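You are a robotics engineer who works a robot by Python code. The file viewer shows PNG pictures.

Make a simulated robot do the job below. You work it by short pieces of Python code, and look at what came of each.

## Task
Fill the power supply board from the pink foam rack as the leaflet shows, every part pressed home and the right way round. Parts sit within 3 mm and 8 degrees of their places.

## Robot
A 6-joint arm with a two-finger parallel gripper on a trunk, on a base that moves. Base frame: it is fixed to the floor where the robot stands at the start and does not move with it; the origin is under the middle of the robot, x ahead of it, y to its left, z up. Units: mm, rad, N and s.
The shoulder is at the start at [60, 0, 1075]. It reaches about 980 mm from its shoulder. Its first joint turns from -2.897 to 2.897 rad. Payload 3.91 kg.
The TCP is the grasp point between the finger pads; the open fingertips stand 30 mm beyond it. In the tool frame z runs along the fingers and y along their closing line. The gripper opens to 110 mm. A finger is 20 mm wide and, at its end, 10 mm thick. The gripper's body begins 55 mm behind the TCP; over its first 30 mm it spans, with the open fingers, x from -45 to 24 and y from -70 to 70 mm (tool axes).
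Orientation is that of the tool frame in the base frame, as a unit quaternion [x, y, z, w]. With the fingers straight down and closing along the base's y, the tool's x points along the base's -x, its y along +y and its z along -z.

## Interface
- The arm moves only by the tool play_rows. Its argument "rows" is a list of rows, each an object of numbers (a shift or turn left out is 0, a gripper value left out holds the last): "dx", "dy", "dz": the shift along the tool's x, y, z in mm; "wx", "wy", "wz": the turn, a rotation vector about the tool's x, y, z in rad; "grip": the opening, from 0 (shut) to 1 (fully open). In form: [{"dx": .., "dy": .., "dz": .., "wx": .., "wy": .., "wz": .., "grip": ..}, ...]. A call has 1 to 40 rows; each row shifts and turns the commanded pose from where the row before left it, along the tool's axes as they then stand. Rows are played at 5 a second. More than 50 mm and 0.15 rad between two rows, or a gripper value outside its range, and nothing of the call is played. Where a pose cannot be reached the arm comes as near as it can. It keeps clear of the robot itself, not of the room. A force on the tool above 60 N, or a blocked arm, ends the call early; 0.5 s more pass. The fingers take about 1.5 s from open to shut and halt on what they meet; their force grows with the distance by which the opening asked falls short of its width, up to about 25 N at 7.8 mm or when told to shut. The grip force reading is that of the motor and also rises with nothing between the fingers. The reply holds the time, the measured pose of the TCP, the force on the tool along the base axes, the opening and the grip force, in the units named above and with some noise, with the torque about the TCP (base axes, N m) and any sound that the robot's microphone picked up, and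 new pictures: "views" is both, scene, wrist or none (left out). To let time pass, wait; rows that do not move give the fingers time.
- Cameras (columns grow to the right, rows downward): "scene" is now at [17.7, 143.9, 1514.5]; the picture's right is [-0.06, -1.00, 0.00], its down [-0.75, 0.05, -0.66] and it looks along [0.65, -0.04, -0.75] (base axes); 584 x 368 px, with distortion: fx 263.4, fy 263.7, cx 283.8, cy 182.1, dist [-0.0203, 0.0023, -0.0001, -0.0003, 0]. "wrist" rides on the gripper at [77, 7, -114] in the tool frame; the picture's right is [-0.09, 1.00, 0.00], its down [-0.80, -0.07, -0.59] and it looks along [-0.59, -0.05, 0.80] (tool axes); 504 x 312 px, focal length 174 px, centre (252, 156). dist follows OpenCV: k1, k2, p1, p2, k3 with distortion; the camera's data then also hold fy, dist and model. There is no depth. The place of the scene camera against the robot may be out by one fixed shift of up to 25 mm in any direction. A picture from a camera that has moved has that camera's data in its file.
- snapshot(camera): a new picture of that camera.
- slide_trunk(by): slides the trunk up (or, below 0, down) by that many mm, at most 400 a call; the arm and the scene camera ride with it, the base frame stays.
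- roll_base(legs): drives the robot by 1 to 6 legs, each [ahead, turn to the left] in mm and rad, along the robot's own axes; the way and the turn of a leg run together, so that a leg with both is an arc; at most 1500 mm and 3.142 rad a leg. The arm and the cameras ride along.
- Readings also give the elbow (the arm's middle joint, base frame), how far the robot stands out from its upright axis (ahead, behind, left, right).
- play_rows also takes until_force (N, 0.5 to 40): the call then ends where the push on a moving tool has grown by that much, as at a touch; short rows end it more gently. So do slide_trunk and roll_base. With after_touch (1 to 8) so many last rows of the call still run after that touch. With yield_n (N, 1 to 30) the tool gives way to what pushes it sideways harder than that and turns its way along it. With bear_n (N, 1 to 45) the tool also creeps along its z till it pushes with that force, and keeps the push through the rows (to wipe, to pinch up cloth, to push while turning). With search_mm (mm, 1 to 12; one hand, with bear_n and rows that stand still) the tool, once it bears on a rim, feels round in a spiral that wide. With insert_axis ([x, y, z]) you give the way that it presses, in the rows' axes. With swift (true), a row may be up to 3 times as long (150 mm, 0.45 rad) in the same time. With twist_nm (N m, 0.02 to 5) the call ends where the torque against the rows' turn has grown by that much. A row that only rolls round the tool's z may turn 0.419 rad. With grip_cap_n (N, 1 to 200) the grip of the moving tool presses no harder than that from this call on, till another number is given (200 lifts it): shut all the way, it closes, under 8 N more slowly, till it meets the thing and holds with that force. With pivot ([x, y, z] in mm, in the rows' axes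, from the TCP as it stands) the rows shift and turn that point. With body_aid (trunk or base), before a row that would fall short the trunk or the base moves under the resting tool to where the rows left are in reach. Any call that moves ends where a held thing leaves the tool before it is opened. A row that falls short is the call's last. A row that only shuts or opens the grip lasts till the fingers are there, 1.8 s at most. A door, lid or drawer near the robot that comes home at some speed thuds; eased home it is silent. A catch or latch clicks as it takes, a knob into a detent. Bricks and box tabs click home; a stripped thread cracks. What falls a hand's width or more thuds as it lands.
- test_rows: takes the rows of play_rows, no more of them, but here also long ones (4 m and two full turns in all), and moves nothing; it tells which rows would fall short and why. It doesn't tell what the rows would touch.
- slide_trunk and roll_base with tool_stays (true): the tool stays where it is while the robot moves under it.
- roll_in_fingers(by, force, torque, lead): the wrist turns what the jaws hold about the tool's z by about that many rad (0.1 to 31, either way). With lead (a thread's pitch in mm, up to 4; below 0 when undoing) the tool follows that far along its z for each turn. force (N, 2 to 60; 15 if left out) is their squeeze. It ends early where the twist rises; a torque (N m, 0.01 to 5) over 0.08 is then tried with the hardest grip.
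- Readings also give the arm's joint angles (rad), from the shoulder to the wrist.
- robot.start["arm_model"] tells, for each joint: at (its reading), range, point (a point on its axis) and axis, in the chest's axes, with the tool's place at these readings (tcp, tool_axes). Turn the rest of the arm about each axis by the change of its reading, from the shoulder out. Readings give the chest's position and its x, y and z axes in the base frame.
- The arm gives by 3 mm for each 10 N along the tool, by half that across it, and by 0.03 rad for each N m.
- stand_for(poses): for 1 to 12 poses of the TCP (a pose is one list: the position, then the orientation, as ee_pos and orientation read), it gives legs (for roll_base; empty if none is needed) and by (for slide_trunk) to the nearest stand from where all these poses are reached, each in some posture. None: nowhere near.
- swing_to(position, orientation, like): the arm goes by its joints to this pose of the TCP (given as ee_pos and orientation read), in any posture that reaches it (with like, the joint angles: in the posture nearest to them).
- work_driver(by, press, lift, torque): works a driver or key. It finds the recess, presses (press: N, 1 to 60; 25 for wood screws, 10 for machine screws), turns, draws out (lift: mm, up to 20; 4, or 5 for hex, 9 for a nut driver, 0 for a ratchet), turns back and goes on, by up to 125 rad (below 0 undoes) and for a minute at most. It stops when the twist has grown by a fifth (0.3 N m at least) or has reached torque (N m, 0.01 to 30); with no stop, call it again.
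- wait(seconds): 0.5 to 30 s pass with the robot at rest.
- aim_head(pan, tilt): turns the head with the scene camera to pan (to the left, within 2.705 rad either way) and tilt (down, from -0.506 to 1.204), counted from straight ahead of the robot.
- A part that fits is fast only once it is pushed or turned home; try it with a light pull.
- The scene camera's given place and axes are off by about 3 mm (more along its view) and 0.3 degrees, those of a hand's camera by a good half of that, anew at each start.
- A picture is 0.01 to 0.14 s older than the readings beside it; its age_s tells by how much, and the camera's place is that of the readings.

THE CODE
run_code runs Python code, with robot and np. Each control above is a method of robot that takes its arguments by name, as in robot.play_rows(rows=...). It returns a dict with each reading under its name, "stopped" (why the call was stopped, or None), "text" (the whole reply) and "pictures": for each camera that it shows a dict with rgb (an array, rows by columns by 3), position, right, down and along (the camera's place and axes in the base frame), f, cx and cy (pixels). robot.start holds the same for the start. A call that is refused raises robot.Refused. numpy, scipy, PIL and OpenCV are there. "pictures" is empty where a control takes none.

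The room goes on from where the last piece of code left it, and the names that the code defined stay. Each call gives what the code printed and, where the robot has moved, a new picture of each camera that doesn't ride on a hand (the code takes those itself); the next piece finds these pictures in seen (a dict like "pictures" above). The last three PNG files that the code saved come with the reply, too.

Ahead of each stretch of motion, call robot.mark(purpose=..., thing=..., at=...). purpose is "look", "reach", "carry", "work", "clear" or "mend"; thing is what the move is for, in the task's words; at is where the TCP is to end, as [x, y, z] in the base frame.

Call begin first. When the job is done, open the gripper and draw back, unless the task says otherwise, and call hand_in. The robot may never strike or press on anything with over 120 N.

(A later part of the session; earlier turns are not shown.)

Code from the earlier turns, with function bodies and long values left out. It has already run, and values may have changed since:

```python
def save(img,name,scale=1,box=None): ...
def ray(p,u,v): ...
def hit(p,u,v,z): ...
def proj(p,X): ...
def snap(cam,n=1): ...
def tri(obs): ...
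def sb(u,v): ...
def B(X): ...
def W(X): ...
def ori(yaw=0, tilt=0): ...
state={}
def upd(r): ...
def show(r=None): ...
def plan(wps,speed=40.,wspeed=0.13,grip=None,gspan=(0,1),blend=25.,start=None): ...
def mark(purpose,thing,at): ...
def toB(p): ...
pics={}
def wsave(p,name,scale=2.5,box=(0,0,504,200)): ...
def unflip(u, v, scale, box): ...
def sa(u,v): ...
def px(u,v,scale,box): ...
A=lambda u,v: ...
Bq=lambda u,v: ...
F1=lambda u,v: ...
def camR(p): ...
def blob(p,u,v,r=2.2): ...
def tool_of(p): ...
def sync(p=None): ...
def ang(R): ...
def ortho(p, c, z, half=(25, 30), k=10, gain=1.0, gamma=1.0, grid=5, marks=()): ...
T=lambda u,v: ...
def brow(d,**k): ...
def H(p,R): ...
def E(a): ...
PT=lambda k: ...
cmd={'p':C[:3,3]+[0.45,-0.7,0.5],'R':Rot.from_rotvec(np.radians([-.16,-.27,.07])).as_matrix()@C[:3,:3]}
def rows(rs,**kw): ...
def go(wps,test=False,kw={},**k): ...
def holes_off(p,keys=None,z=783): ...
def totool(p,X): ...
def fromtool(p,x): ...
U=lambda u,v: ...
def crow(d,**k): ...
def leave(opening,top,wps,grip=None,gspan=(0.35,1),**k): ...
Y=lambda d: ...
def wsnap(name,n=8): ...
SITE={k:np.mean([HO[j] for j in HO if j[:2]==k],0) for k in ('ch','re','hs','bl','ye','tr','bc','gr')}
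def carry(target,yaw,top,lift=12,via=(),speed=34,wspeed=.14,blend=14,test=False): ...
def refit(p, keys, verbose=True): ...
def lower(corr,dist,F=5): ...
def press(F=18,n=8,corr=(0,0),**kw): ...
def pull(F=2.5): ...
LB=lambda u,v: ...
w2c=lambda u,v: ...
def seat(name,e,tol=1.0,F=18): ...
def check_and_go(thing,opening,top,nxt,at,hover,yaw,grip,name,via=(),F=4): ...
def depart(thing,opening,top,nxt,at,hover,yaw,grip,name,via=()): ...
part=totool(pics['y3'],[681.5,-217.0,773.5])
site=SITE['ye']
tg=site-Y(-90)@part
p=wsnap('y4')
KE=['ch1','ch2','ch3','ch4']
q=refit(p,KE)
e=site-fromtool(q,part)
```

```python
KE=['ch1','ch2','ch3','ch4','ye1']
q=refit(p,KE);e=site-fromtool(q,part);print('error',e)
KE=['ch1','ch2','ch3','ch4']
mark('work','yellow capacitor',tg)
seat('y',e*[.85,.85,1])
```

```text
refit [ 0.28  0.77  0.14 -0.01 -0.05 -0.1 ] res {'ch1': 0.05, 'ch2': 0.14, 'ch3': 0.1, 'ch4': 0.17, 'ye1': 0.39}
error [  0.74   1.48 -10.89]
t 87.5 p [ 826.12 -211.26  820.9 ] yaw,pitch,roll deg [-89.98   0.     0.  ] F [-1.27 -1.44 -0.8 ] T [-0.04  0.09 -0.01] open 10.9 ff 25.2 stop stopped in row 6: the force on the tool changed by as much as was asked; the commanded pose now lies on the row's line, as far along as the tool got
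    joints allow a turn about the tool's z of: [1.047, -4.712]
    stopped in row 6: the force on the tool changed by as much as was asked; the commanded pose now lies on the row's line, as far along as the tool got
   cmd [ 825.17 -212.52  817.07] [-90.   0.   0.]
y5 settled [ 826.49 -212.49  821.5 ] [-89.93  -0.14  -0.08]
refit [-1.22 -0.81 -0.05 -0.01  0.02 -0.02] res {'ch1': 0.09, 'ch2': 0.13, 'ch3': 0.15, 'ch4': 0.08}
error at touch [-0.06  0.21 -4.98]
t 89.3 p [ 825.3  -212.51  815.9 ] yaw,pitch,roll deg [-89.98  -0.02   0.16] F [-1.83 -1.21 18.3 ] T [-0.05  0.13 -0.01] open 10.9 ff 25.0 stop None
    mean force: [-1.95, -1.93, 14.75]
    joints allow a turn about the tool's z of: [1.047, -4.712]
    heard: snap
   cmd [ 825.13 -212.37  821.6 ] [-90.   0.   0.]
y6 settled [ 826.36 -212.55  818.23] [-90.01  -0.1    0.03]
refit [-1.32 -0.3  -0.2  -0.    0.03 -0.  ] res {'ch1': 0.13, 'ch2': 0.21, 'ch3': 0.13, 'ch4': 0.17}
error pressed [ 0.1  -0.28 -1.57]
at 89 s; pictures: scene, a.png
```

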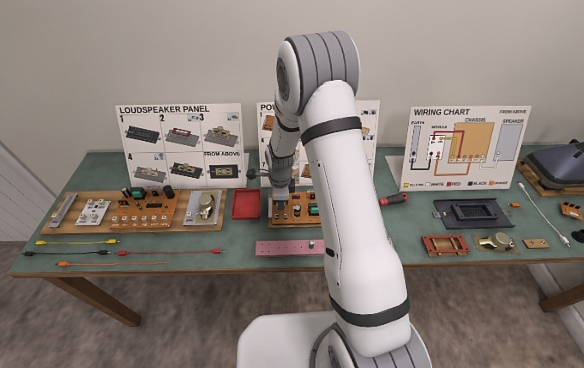

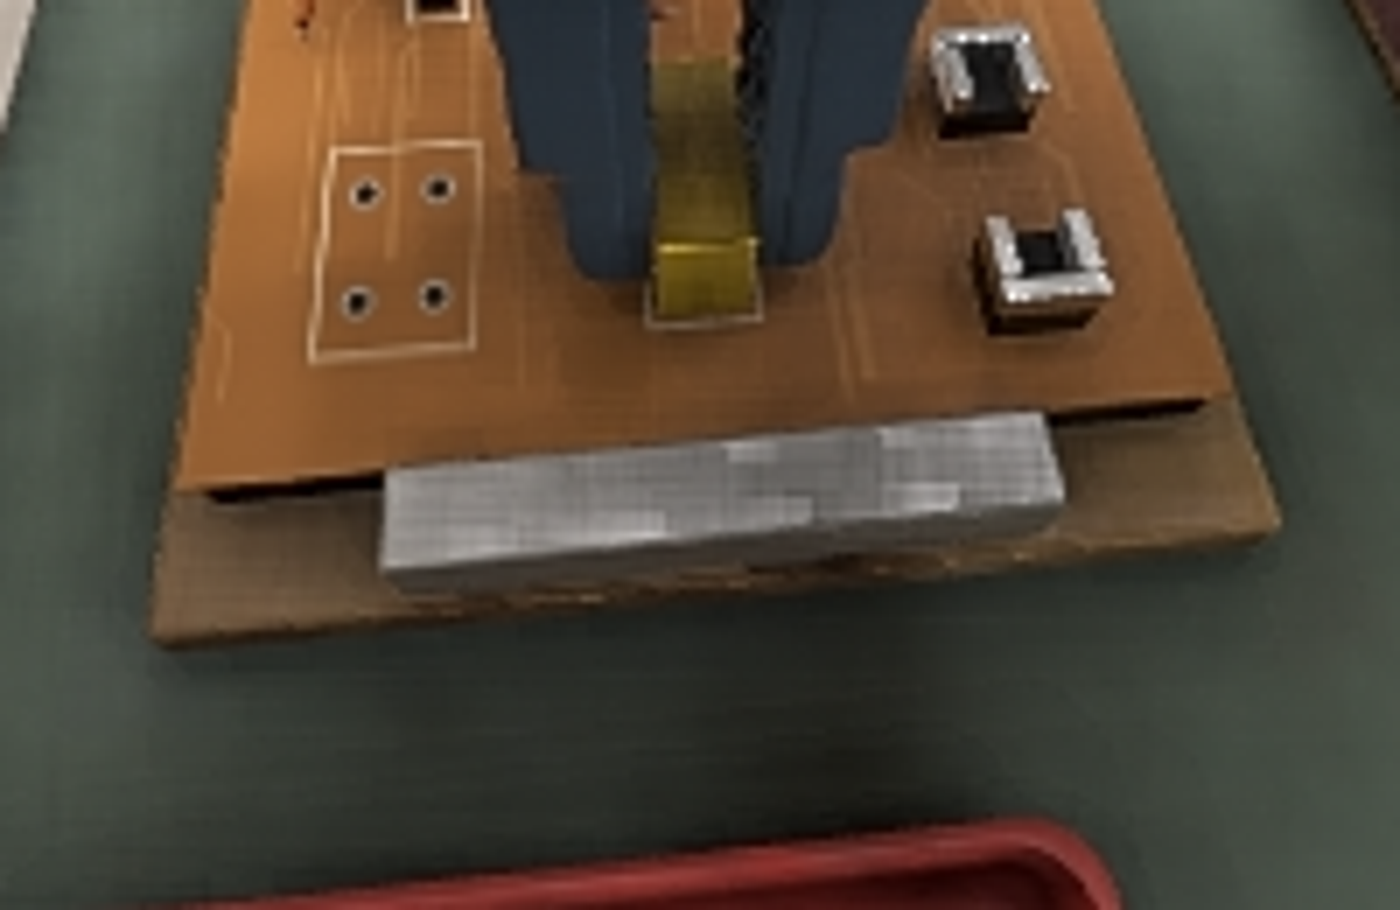

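```python
p=check_and_go('yellow capacitor',21,868,'choke',[681.0,-383,812],840,-90,28,'c1')
if p:
    save(np.vstack([ortho(pics[k],(681,-382),799,half=(16,35),k=12,gamma=.7) for k in ('c1','w1','b3')]),'b.png')
```

```text
t 90.4 p [ 825.52 -212.46  815.9 ] yaw,pitch,roll deg [-89.98  -0.12  -0.34] F [-2.22 -0.7  -5.2 ] T [0.01 0.08 0.02] open 10.9 ff 24.6 stop None
    mean force: [-2.59, -0.16, -4.25]
    joints allow a turn about the tool's z of: [1.047, -4.712]
   cmd [ 825.13 -212.37  817.47] [-90.   0.   0.]
rise 0.0
t 91.6 p [ 825.84 -212.43  815.8 ] yaw,pitch,roll deg [-89.98  -0.12  -0.34] F [ 0.22 -0.36 -0.4 ] T [-0.01 -0.02  0.01] open 20.9 ff 0.0 stop None
    mean force: [-0.5, -0.3, 0.27]
    joints allow a turn about the tool's z of: [1.047, -4.712]
   cmd [ 825.13 -212.37  817.53] [-90.   0.   0.]
t 94.3 p [ 681.92 -381.05  841.4 ] yaw,pitch,roll deg [-89.98  -0.21  -0.27] F [ 0.07 -0.12  0.6 ] T [-0.02  0.    0.02] open 28.0 ff 0.0 stop None
    joints allow a turn about the tool's z of: [1.571, -4.363]
   cmd [ 681. -383.  840.] [-90.   0.   0.]
c1 settled [ 681.47 -381.31  842.16] [-89.95  -0.03  -0.21]
at 94 s; pictures: scene, a.png, b.png
```

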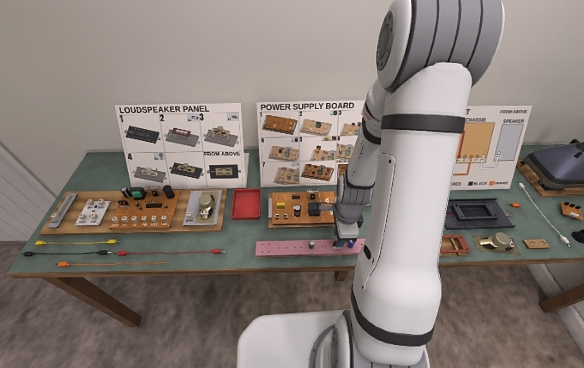

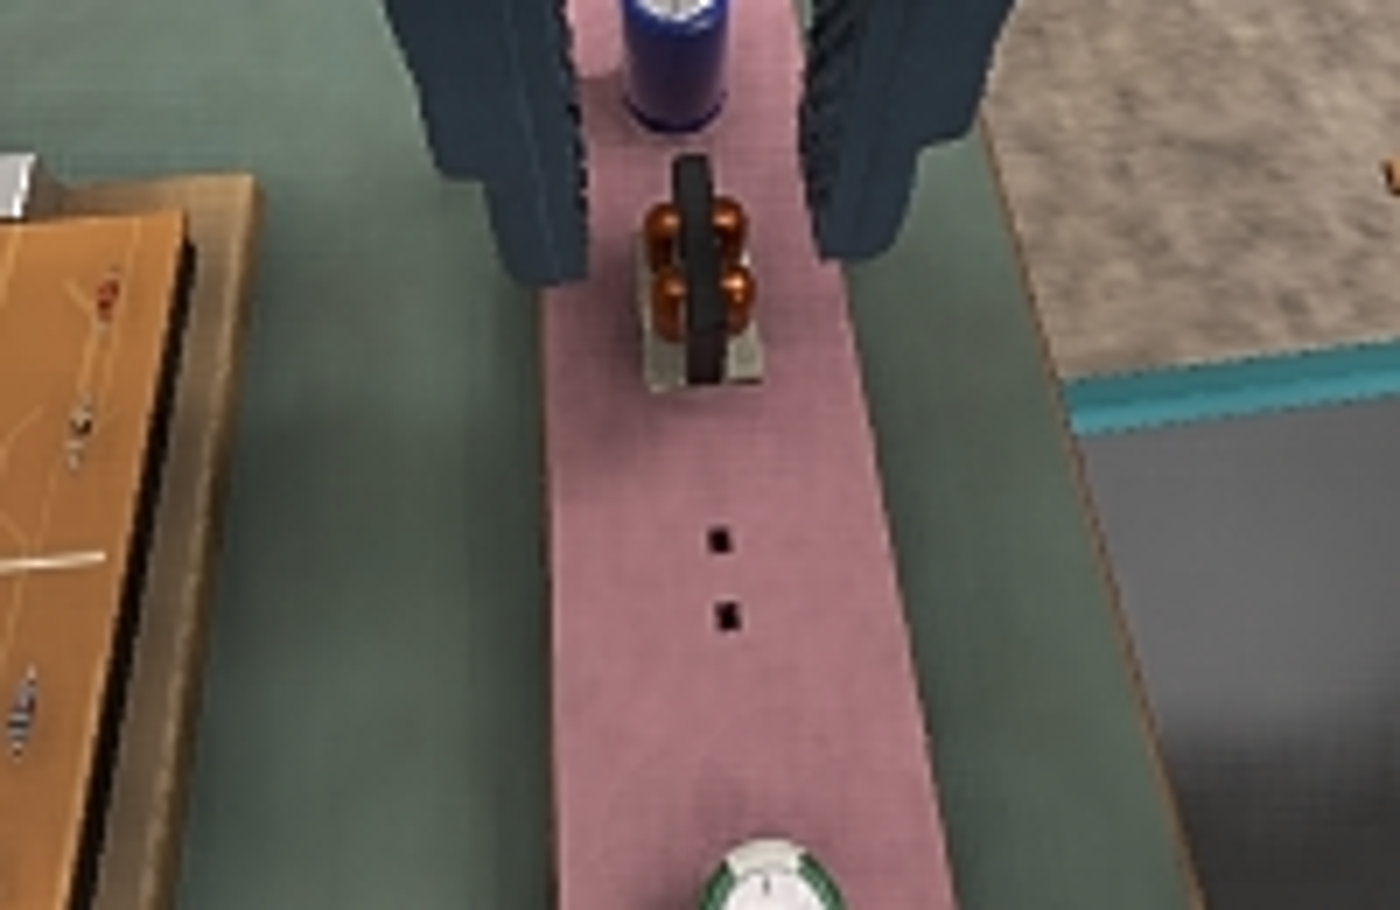

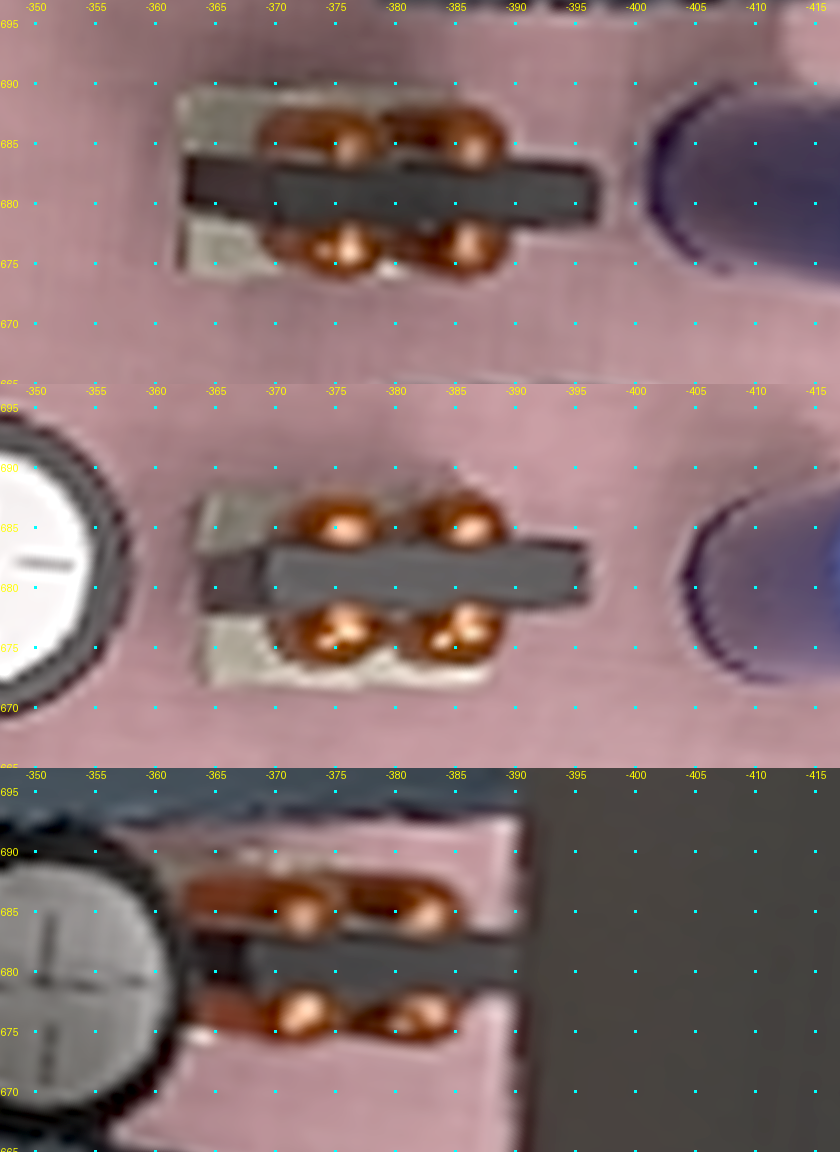

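```python
go([([680.6,-384,828],Y(-90)),([680.6,-384,811],Y(-90))],speed=13,blend=5)
p=wsnap('c2')
save(ortho(p,(681,-380),798.3,half=(20,35),k=14,gamma=.7),'a.png')
if abs(state['p'][0]-680.9)<1.7:
    rows([dict(grip=0.0)])
    p=wsnap('c3'); save(ortho(p,(681,-380),798.3,half=(20,35),k=14,gamma=.6),'b.png'); wsave(p,'c.png',7,(150,60,350,190))
```

```text
t 95.5 p [ 681.18 -382.42  811.7 ] yaw,pitch,roll deg [-89.98  -0.21  -0.27] F [-0.02 -0.51 -0.7 ] T [0.   0.   0.02] open 28.0 ff 0.0 stop None
    joints allow a turn about the tool's z of: [1.571, -4.538]
   cmd [ 680.6 -384.   811. ] [-90.   0.   0.]
c2 settled [ 680.12 -381.89  813.27] [-89.96  -0.1   -0.25]
t 96.3 p [ 681.3  -382.34  811.6 ] yaw,pitch,roll deg [-89.98  -0.21  -0.27] F [-0.26 -0.25  0.6 ] T [-0.   -0.01  0.04] open 15.4 ff 25.1 stop None
    mean force: [-0.18, 0.24, -0.12]
    joints allow a turn about the tool's z of: [1.571, -4.538]
   cmd [ 680.6 -384.   811. ] [-90.   0.   0.]
c3 settled [ 680.29 -381.83  813.08] [-89.95  -0.11  -0.24]
at 96 s; pictures: scene, a.png, b.png, c.png
```

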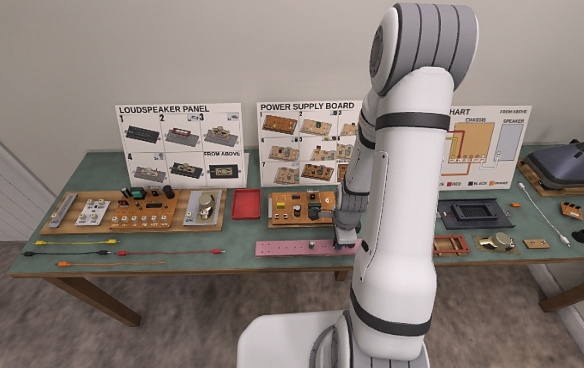

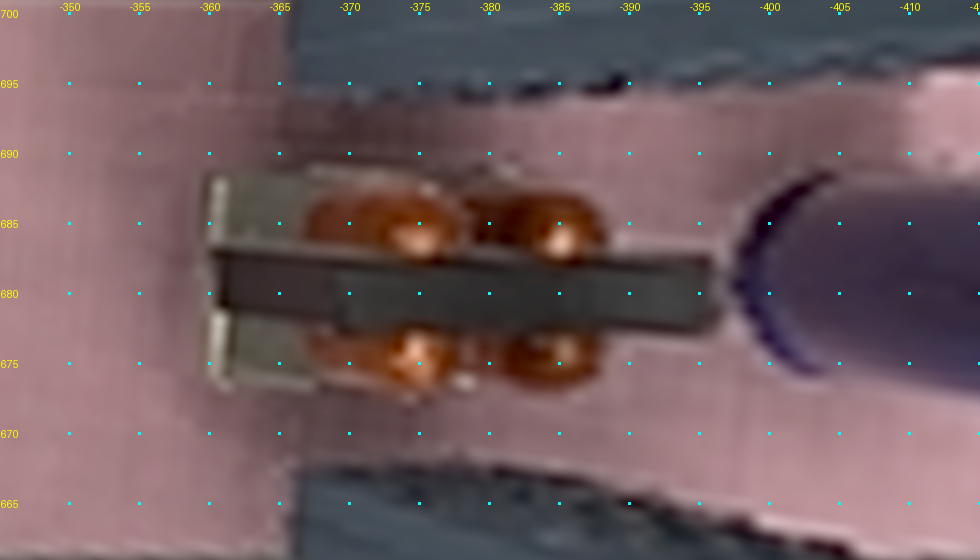

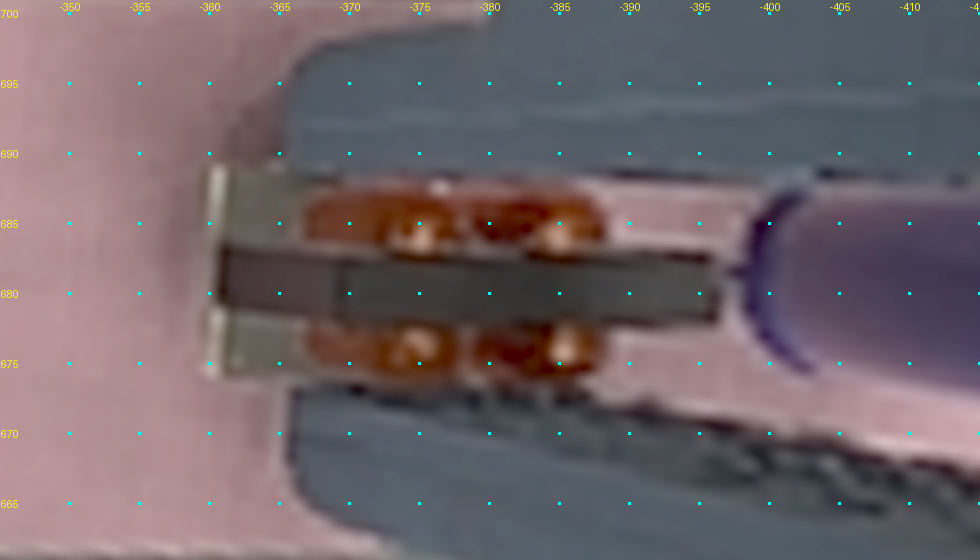

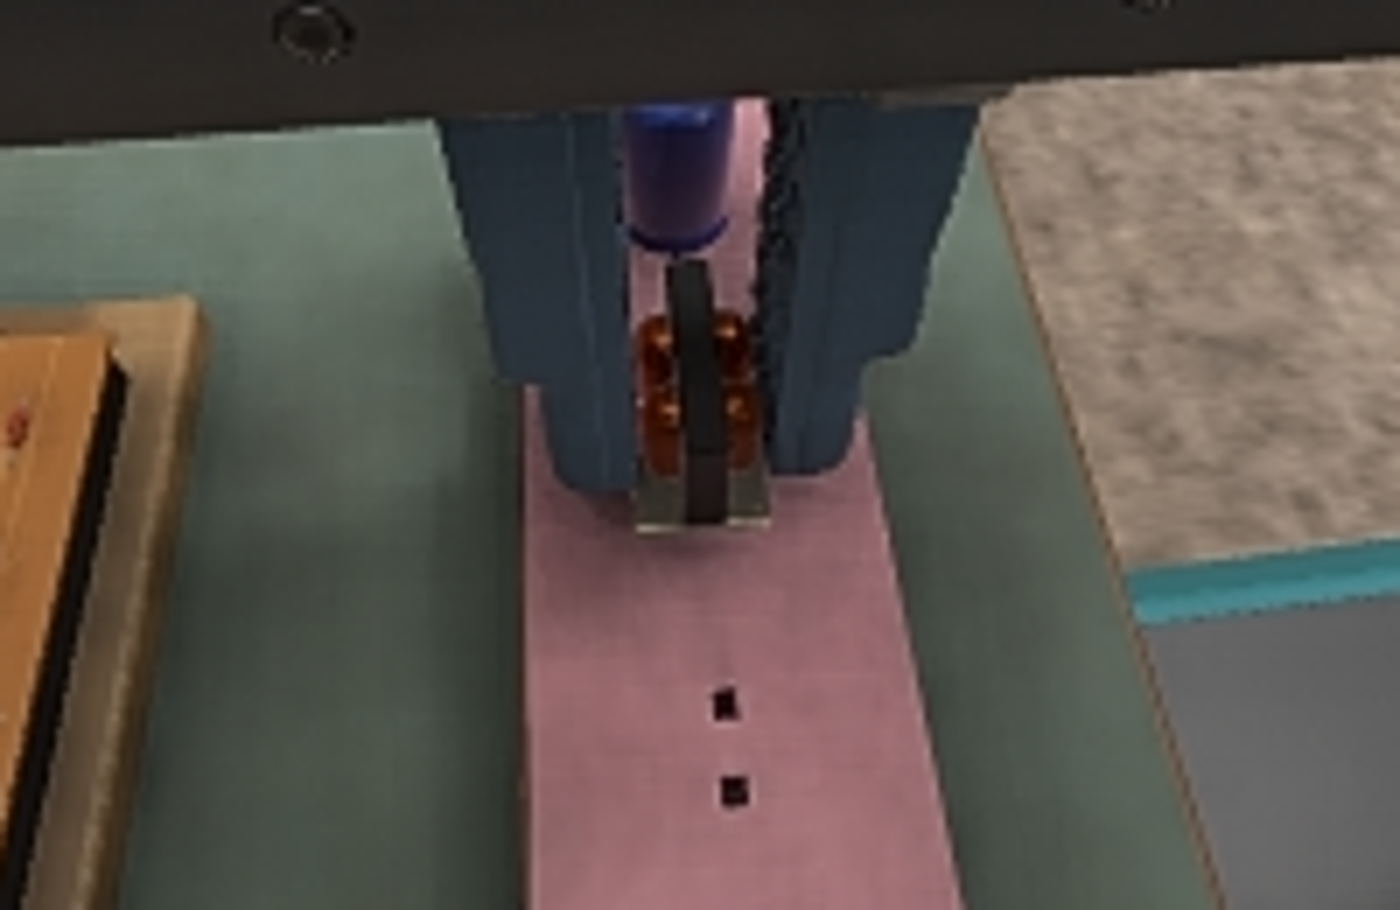

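```python
part=totool(pics['c3'],[680.5,-382.5,774.3]); print(part)
site=SITE['ch']
tg=site-Y(-90)@part; print(tg)
mark('carry','choke',tg)
carry(tg+[0,-.5,14],-90,883)
p=wsnap('c4'); wsave(p,'a.png',7,(150,30,350,160))
Y4=refit(pics['y4'],['ch1','ch2','ch3','ch4','ye1'])
save(np.hstack([ortho(x,(865,-197),783,half=(32,22),k=14) for x in (Y4,p)]),'b.png')
print(fromtool(p,part),site)
```

```text
[-0.6   0.37 38.78]
[ 864.52 -213.03  821.78]
t 100.0 p [ 865.62 -213.32  835.8 ] yaw,pitch,roll deg [-89.98  -0.21  -0.27] F [0.31 0.44 0.1 ] T [ 0.02  0.01 -0.03] open 15.4 ff 25.3 stop None
    joints allow a turn about the tool's z of: [1.222, -4.712]
   cmd [ 864.52 -213.53  835.78] [-90.   0.   0.]
c4 settled [ 863.82 -212.43  834.86] [-89.94  -0.17  -0.29]
refit [ 0.28  0.77  0.14 -0.01 -0.05 -0.1 ] res {'ch1': 0.05, 'ch2': 0.14, 'ch3': 0.1, 'ch4': 0.17, 'ye1': 0.39}
[ 863.99 -213.14  796.08] [ 864.9  -213.63  783.  ]
at 100 s; pictures: scene, a.png, b.png
```

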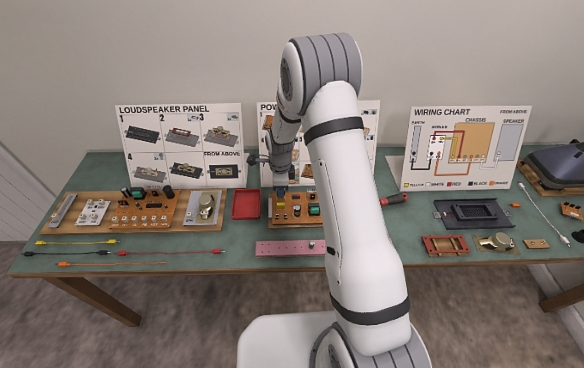

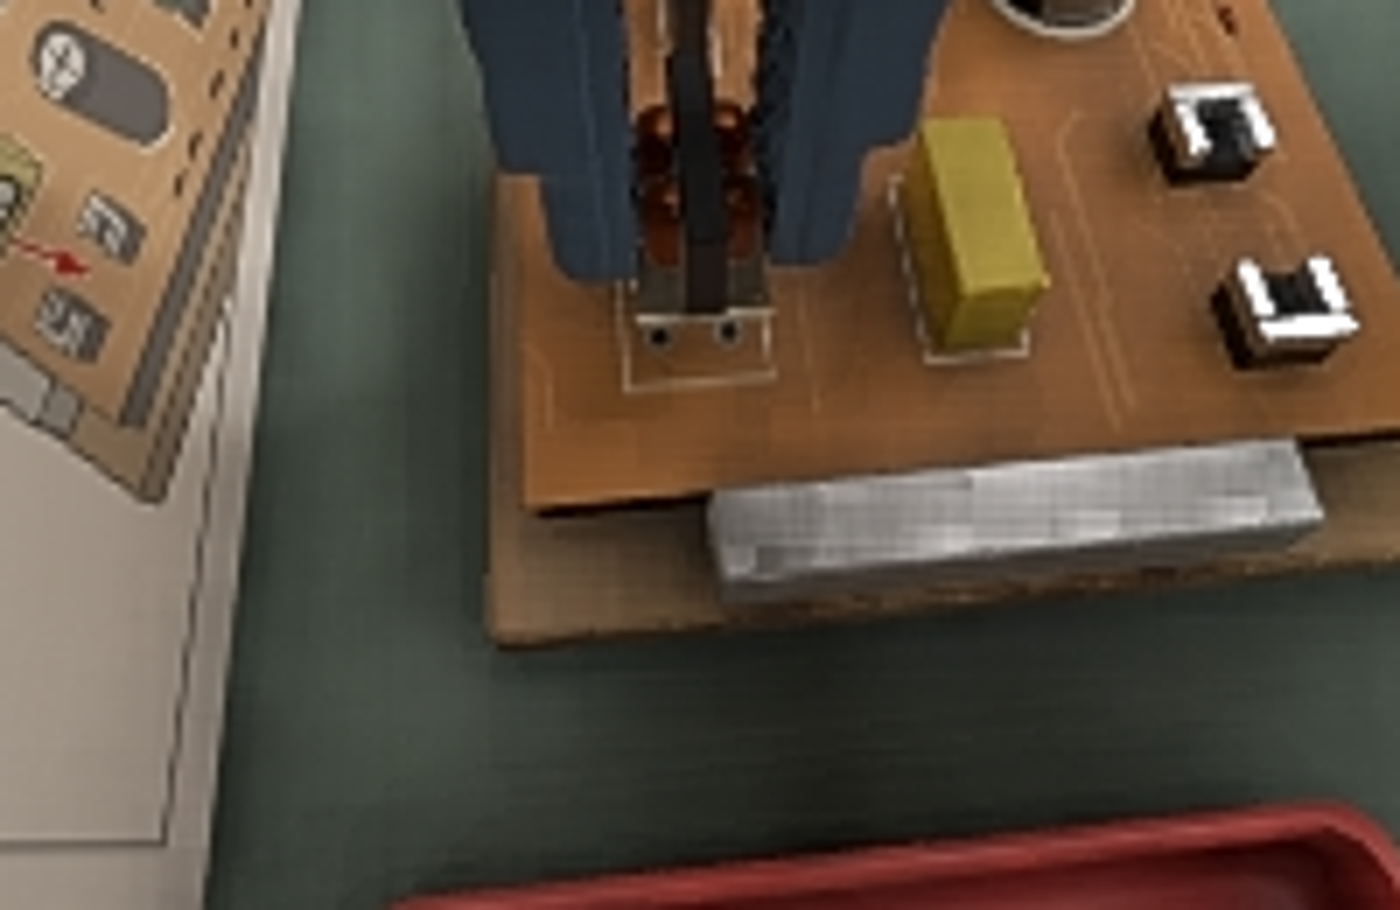

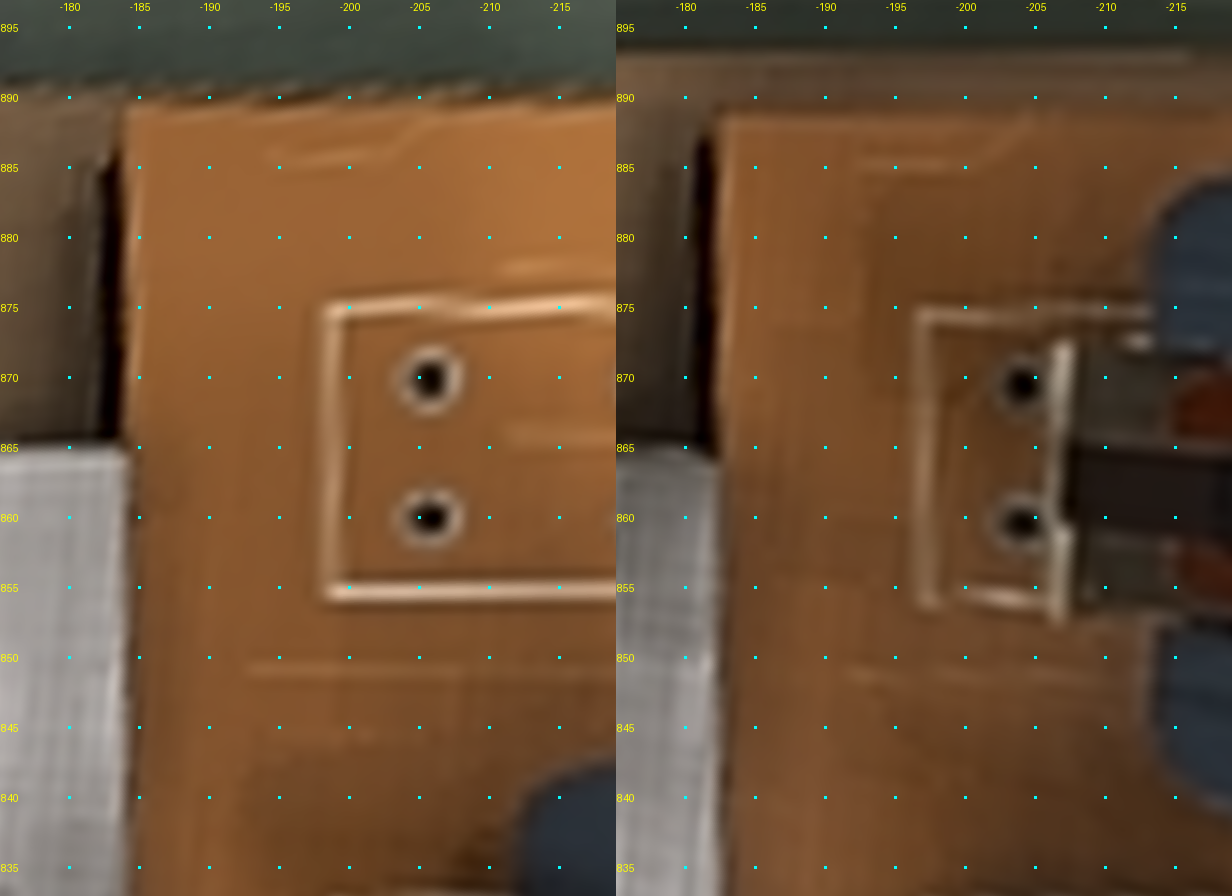

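```python
mark('work','choke',tg)
lower([.45,1.0],14.8)
p=wsnap('c5'); wsave(p,'a.png',7,(150,30,350,160))
save(np.hstack([ortho(x,(865,-197),783,half=(32,22),k=14) for x in (Y4,p)]),'b.png')
print(fromtool(p,part),site)
```

```text
t 101.7 p [ 865.37 -212.23  828.3 ] yaw,pitch,roll deg [-89.98  -0.12  -0.34] F [-0.58 -0.27 -1.  ] T [ 0.02 -0.    0.  ] open 15.4 ff 24.7 stop stopped in row 6: the force on the tool changed by as much as was asked; the commanded pose now lies on the row's line, as far along as the tool got
    joints allow a turn about the tool's z of: [1.222, -4.712]
    stopped in row 6: the force on the tool changed by as much as was asked; the commanded pose now lies on the row's line, as far along as the tool got
   cmd [ 864.97 -212.53  820.98] [-90.   0.   0.]
c5 settled [ 865.33 -212.24  829.02] [-89.87  -0.13  -0.37]
[ 865.46 -212.92  790.25] [ 864.9  -213.63  783.  ]
at 102 s; pictures: scene, a.png, b.png
```

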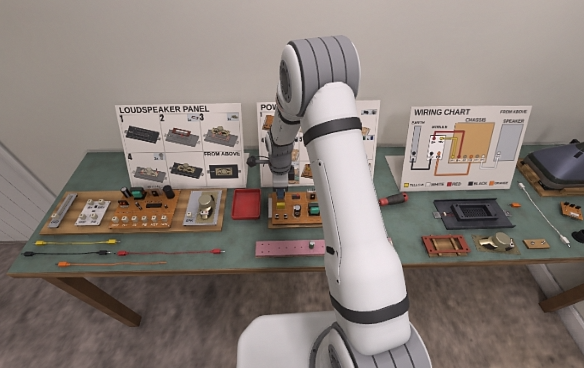

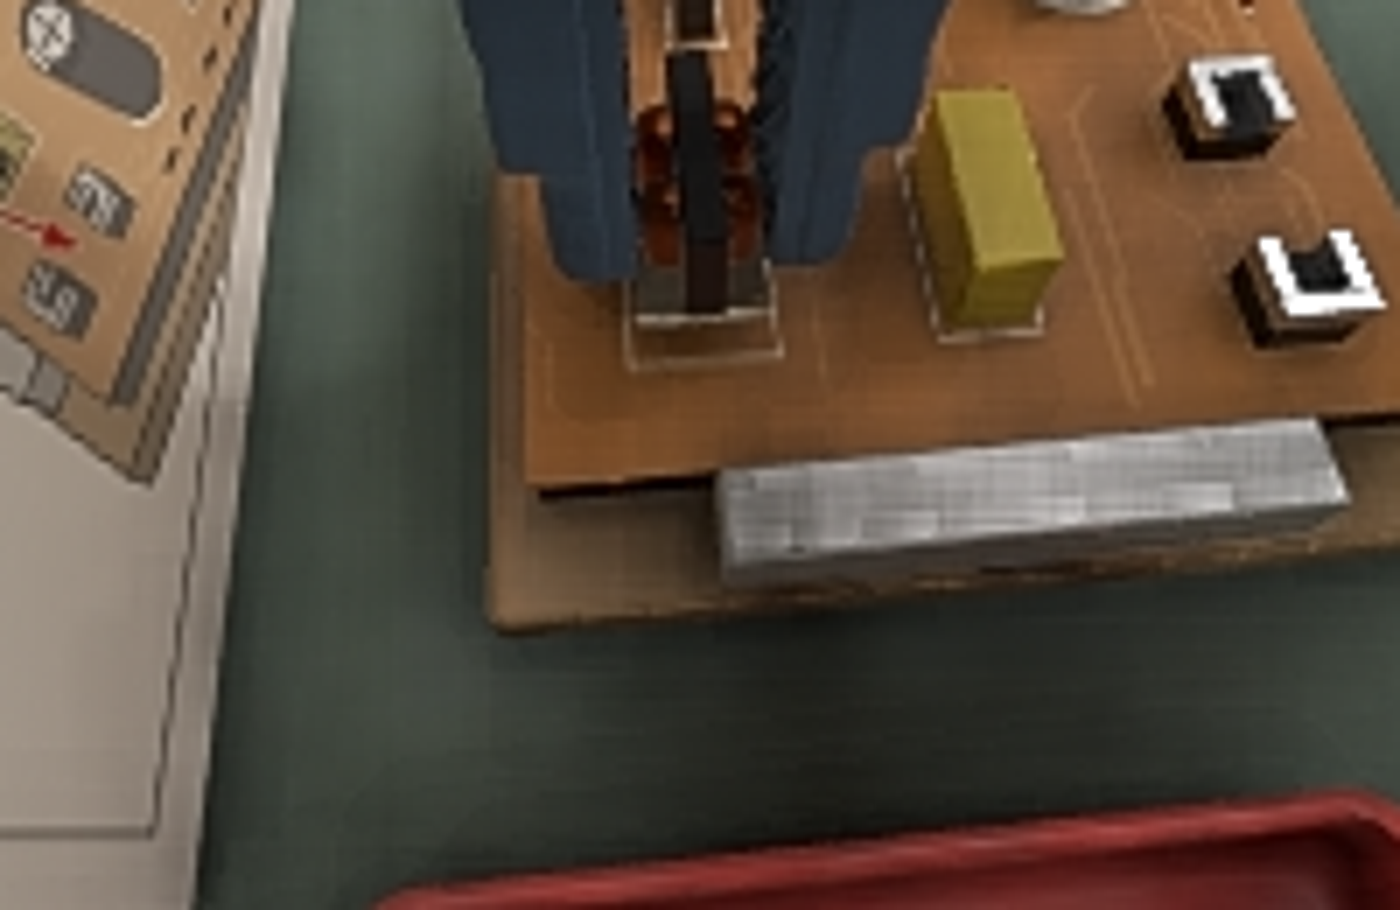

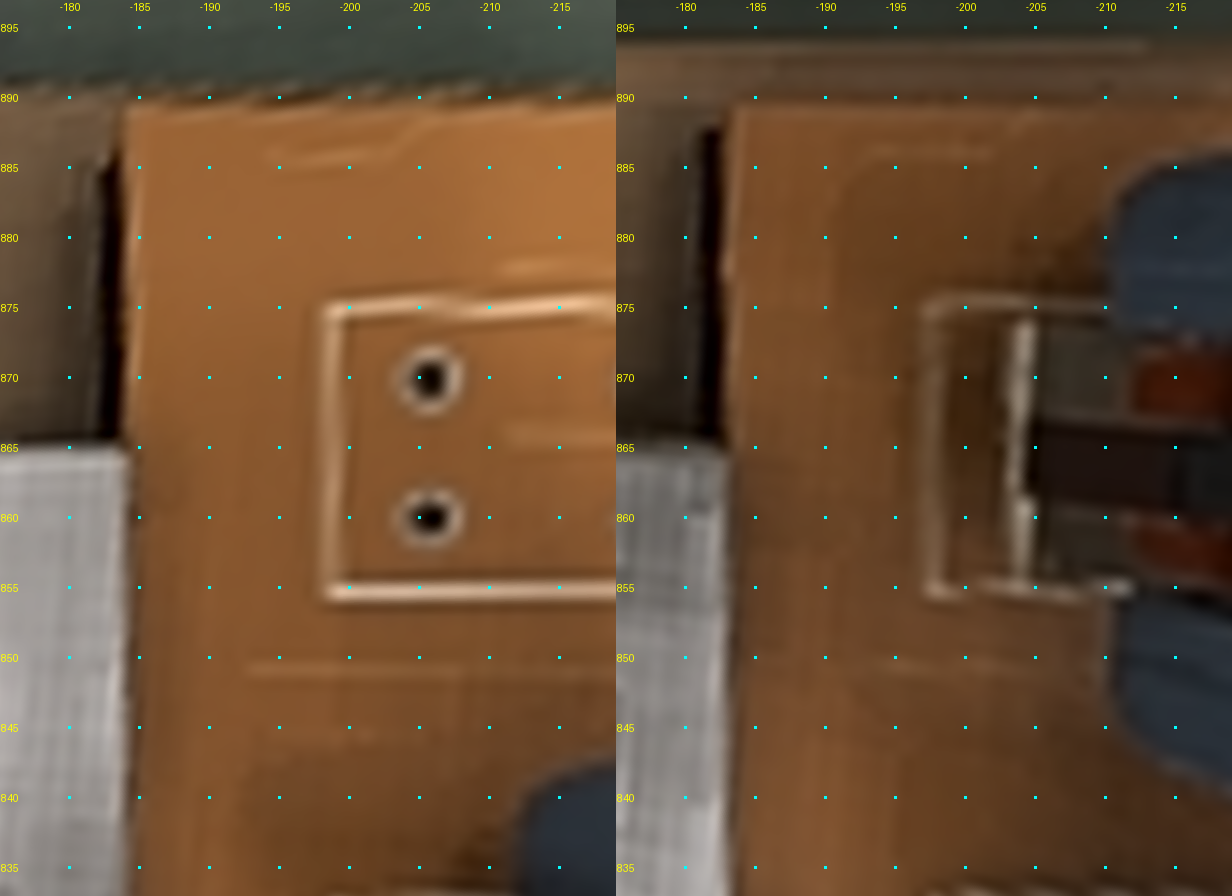

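```python
cmd['p'][2]=828.6
r=rows([crow([-.5,.8,0])]+[crow([0,0,-1.2])]*6,until_force=6)
if r['stopped']: cmd['p'][2]=r['ee_pos'][2]+.5
p=wsnap('c5b'); wsave(p,'a.png',7,(150,30,350,160))
save(np.hstack([ortho(x,(865,-197),783,half=(32,22),k=14) for x in (Y4,p)]),'b.png')
print(fromtool(p,part),site)
```

```text
t 103.7 p [ 865.37 -211.82  824.7 ] yaw,pitch,roll deg [-89.98  -0.12  -0.34] F [-0.5  -0.81 -1.8 ] T [-0.01  0.03  0.  ] open 15.4 ff 25.1 stop stopped in row 7: the force on the tool changed by as much as was asked; the commanded pose now lies on the row's line, as far along as the tool got
    joints allow a turn about the tool's z of: [1.222, -4.712]
    stopped in row 7: the force on the tool changed by as much as was asked; the commanded pose now lies on the row's line, as far along as the tool got
   cmd [ 864.47 -211.73  821.4 ] [-90.   0.   0.]
c5b settled [ 865.88 -211.24  825.93] [-89.85  -0.14  -0.33]
[ 866.04 -211.93  787.15] [ 864.9  -213.63  783.  ]
at 104 s; pictures: scene, a.png, b.png
```

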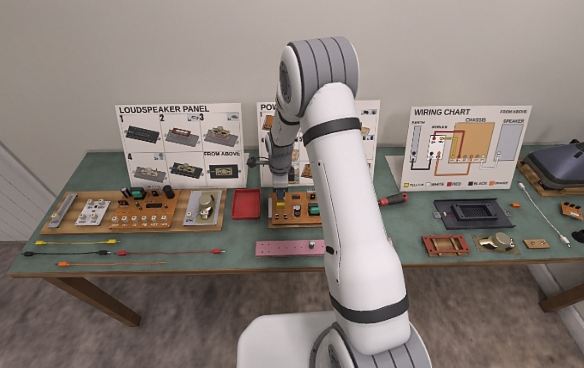

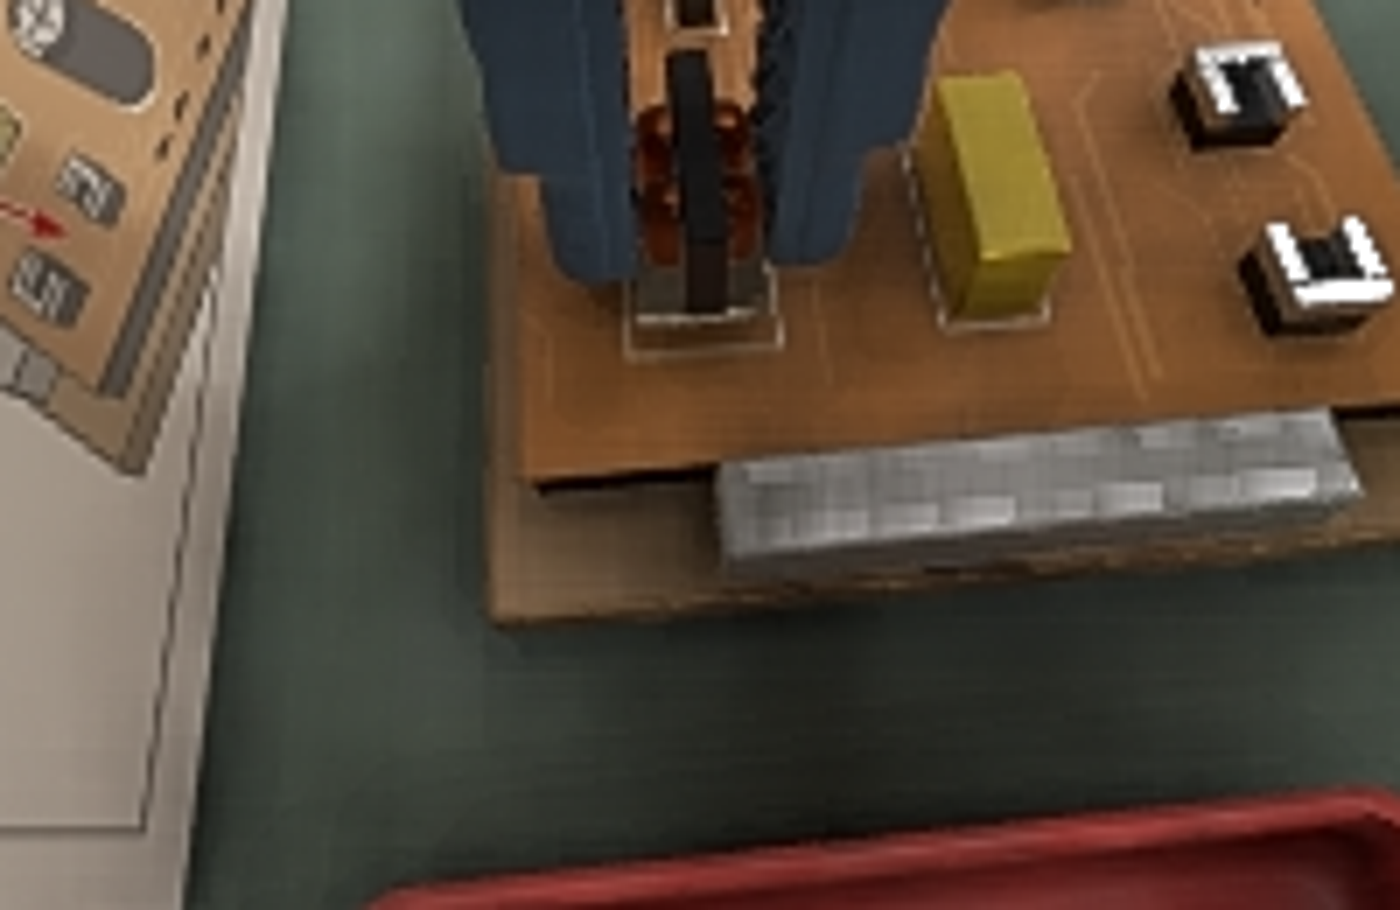

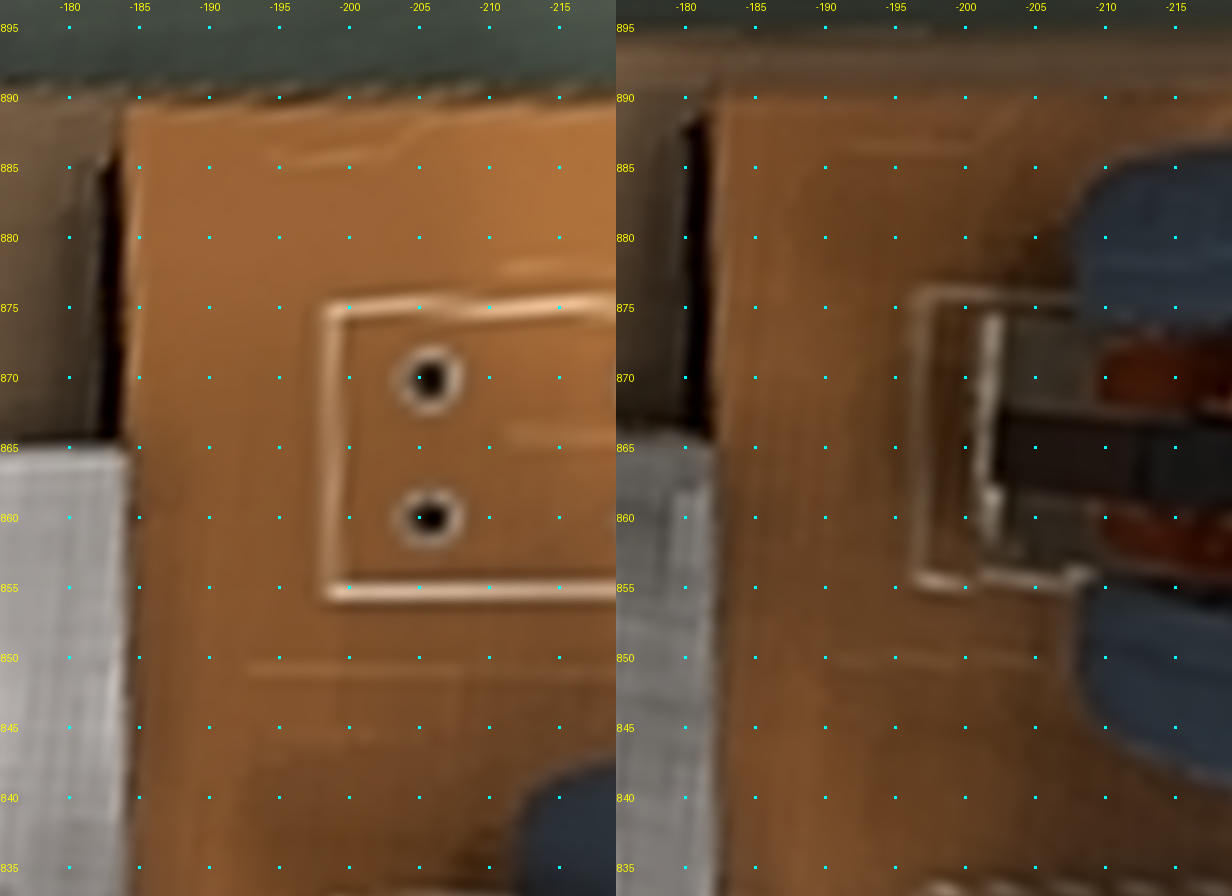

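```python
press(18)
p=wsnap('c6'); wsave(p,'a.png',7,(150,30,350,160)); print(fromtool(p,part))
save(np.vstack([ortho(pics[k],(681,-302),799,half=(13,30),k=14) for k in ('r2','b3','w1')]),'b.png')
```

```text
t 105.4 p [ 864.63 -211.02  820.7 ] yaw,pitch,roll deg [-89.98  -0.09   0.07] F [-3.99 -0.79 14.8 ] T [-0.03  0.12 -0.02] open 15.4 ff 24.9 stop None
    mean force: [-2.55, -1.43, 13.16]
    joints allow a turn about the tool's z of: [1.222, -4.712]
    heard: snap
   cmd [ 864.47 -211.73  825.2 ] [-90.   0.   0.]
c6 settled [ 867.5  -211.44  821.46] [-89.83   0.03  -0.03]
[ 867.86 -212.02  782.68]
at 105 s; pictures: scene, a.png, b.png
```

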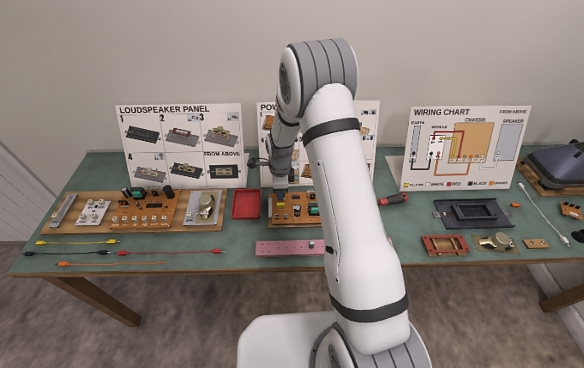

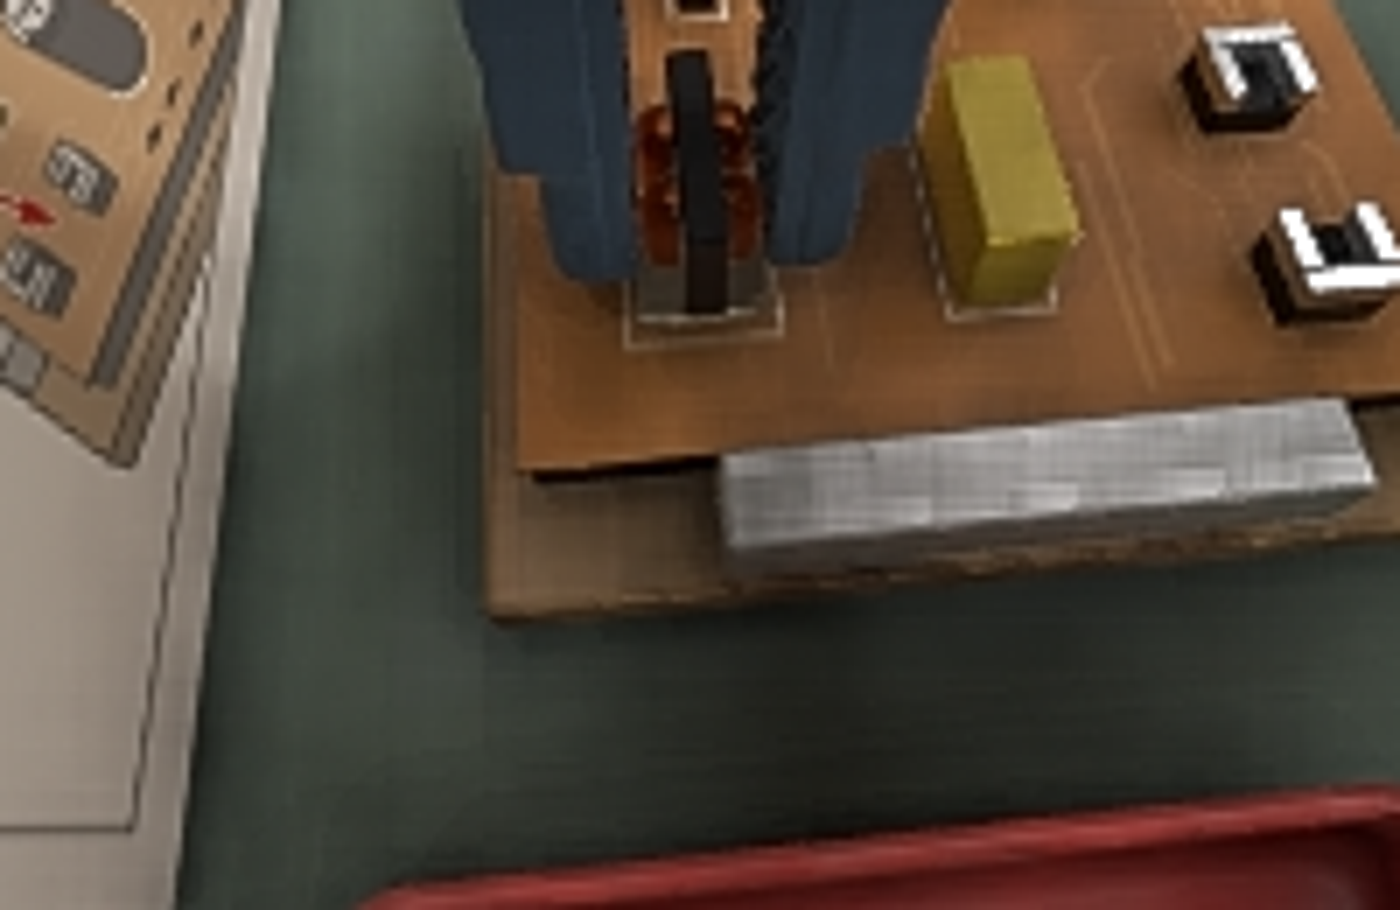

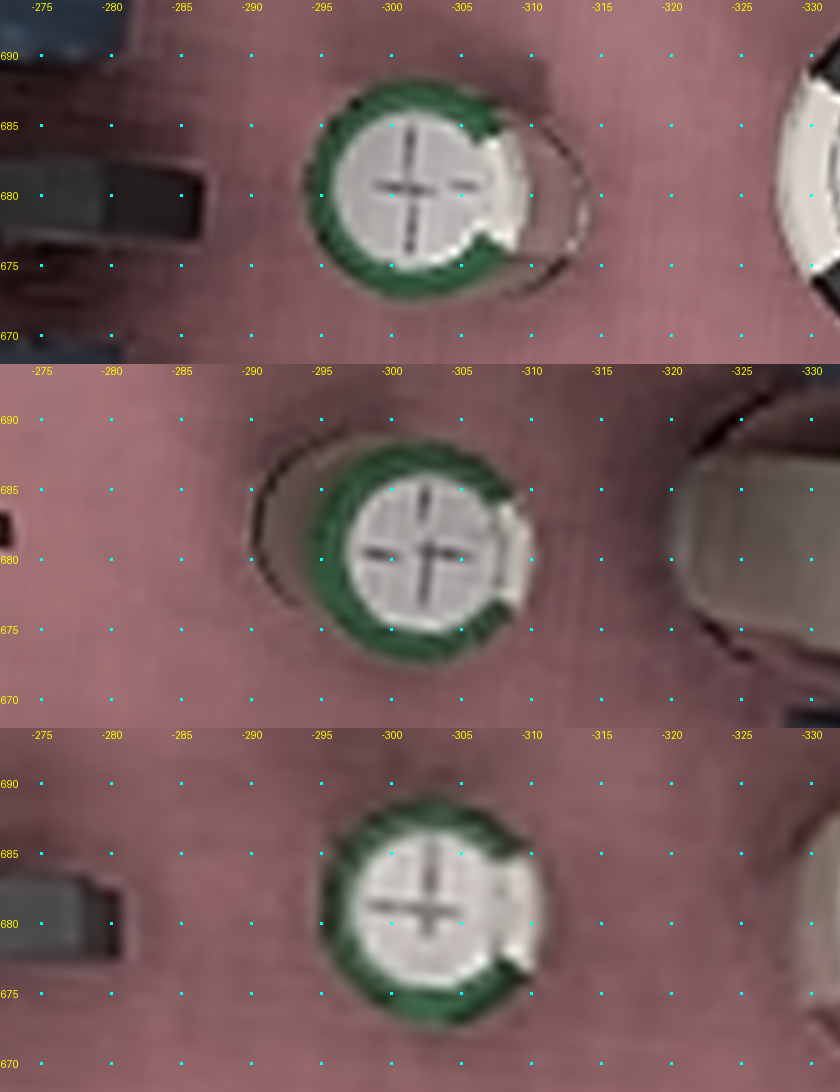

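```python
p=check_and_go('choke',25,870,'green capacitor',[680.6,-302.2,810],840,-91,26,'g1',F=5)
if p: save(ortho(p,(681,-298),799.5,half=(20,35),k=14),'b.png')
```

```text
t 106.5 p [ 864.75 -210.95  820.7 ] yaw,pitch,roll deg [-89.82  -0.14  -0.18] F [-2.91 -0.54 -0.6 ] T [0.05 0.11 0.03] open 15.4 ff 25.2 stop None
    mean force: [-2.98, -1.23, 0.24]
    joints allow a turn about the tool's z of: [1.222, -4.712]
   cmd [ 864.47 -211.73  822.66] [-90.   0.   0.]
rise 0.0
NOT CHECKED
at 107 s; pictures: scene
```

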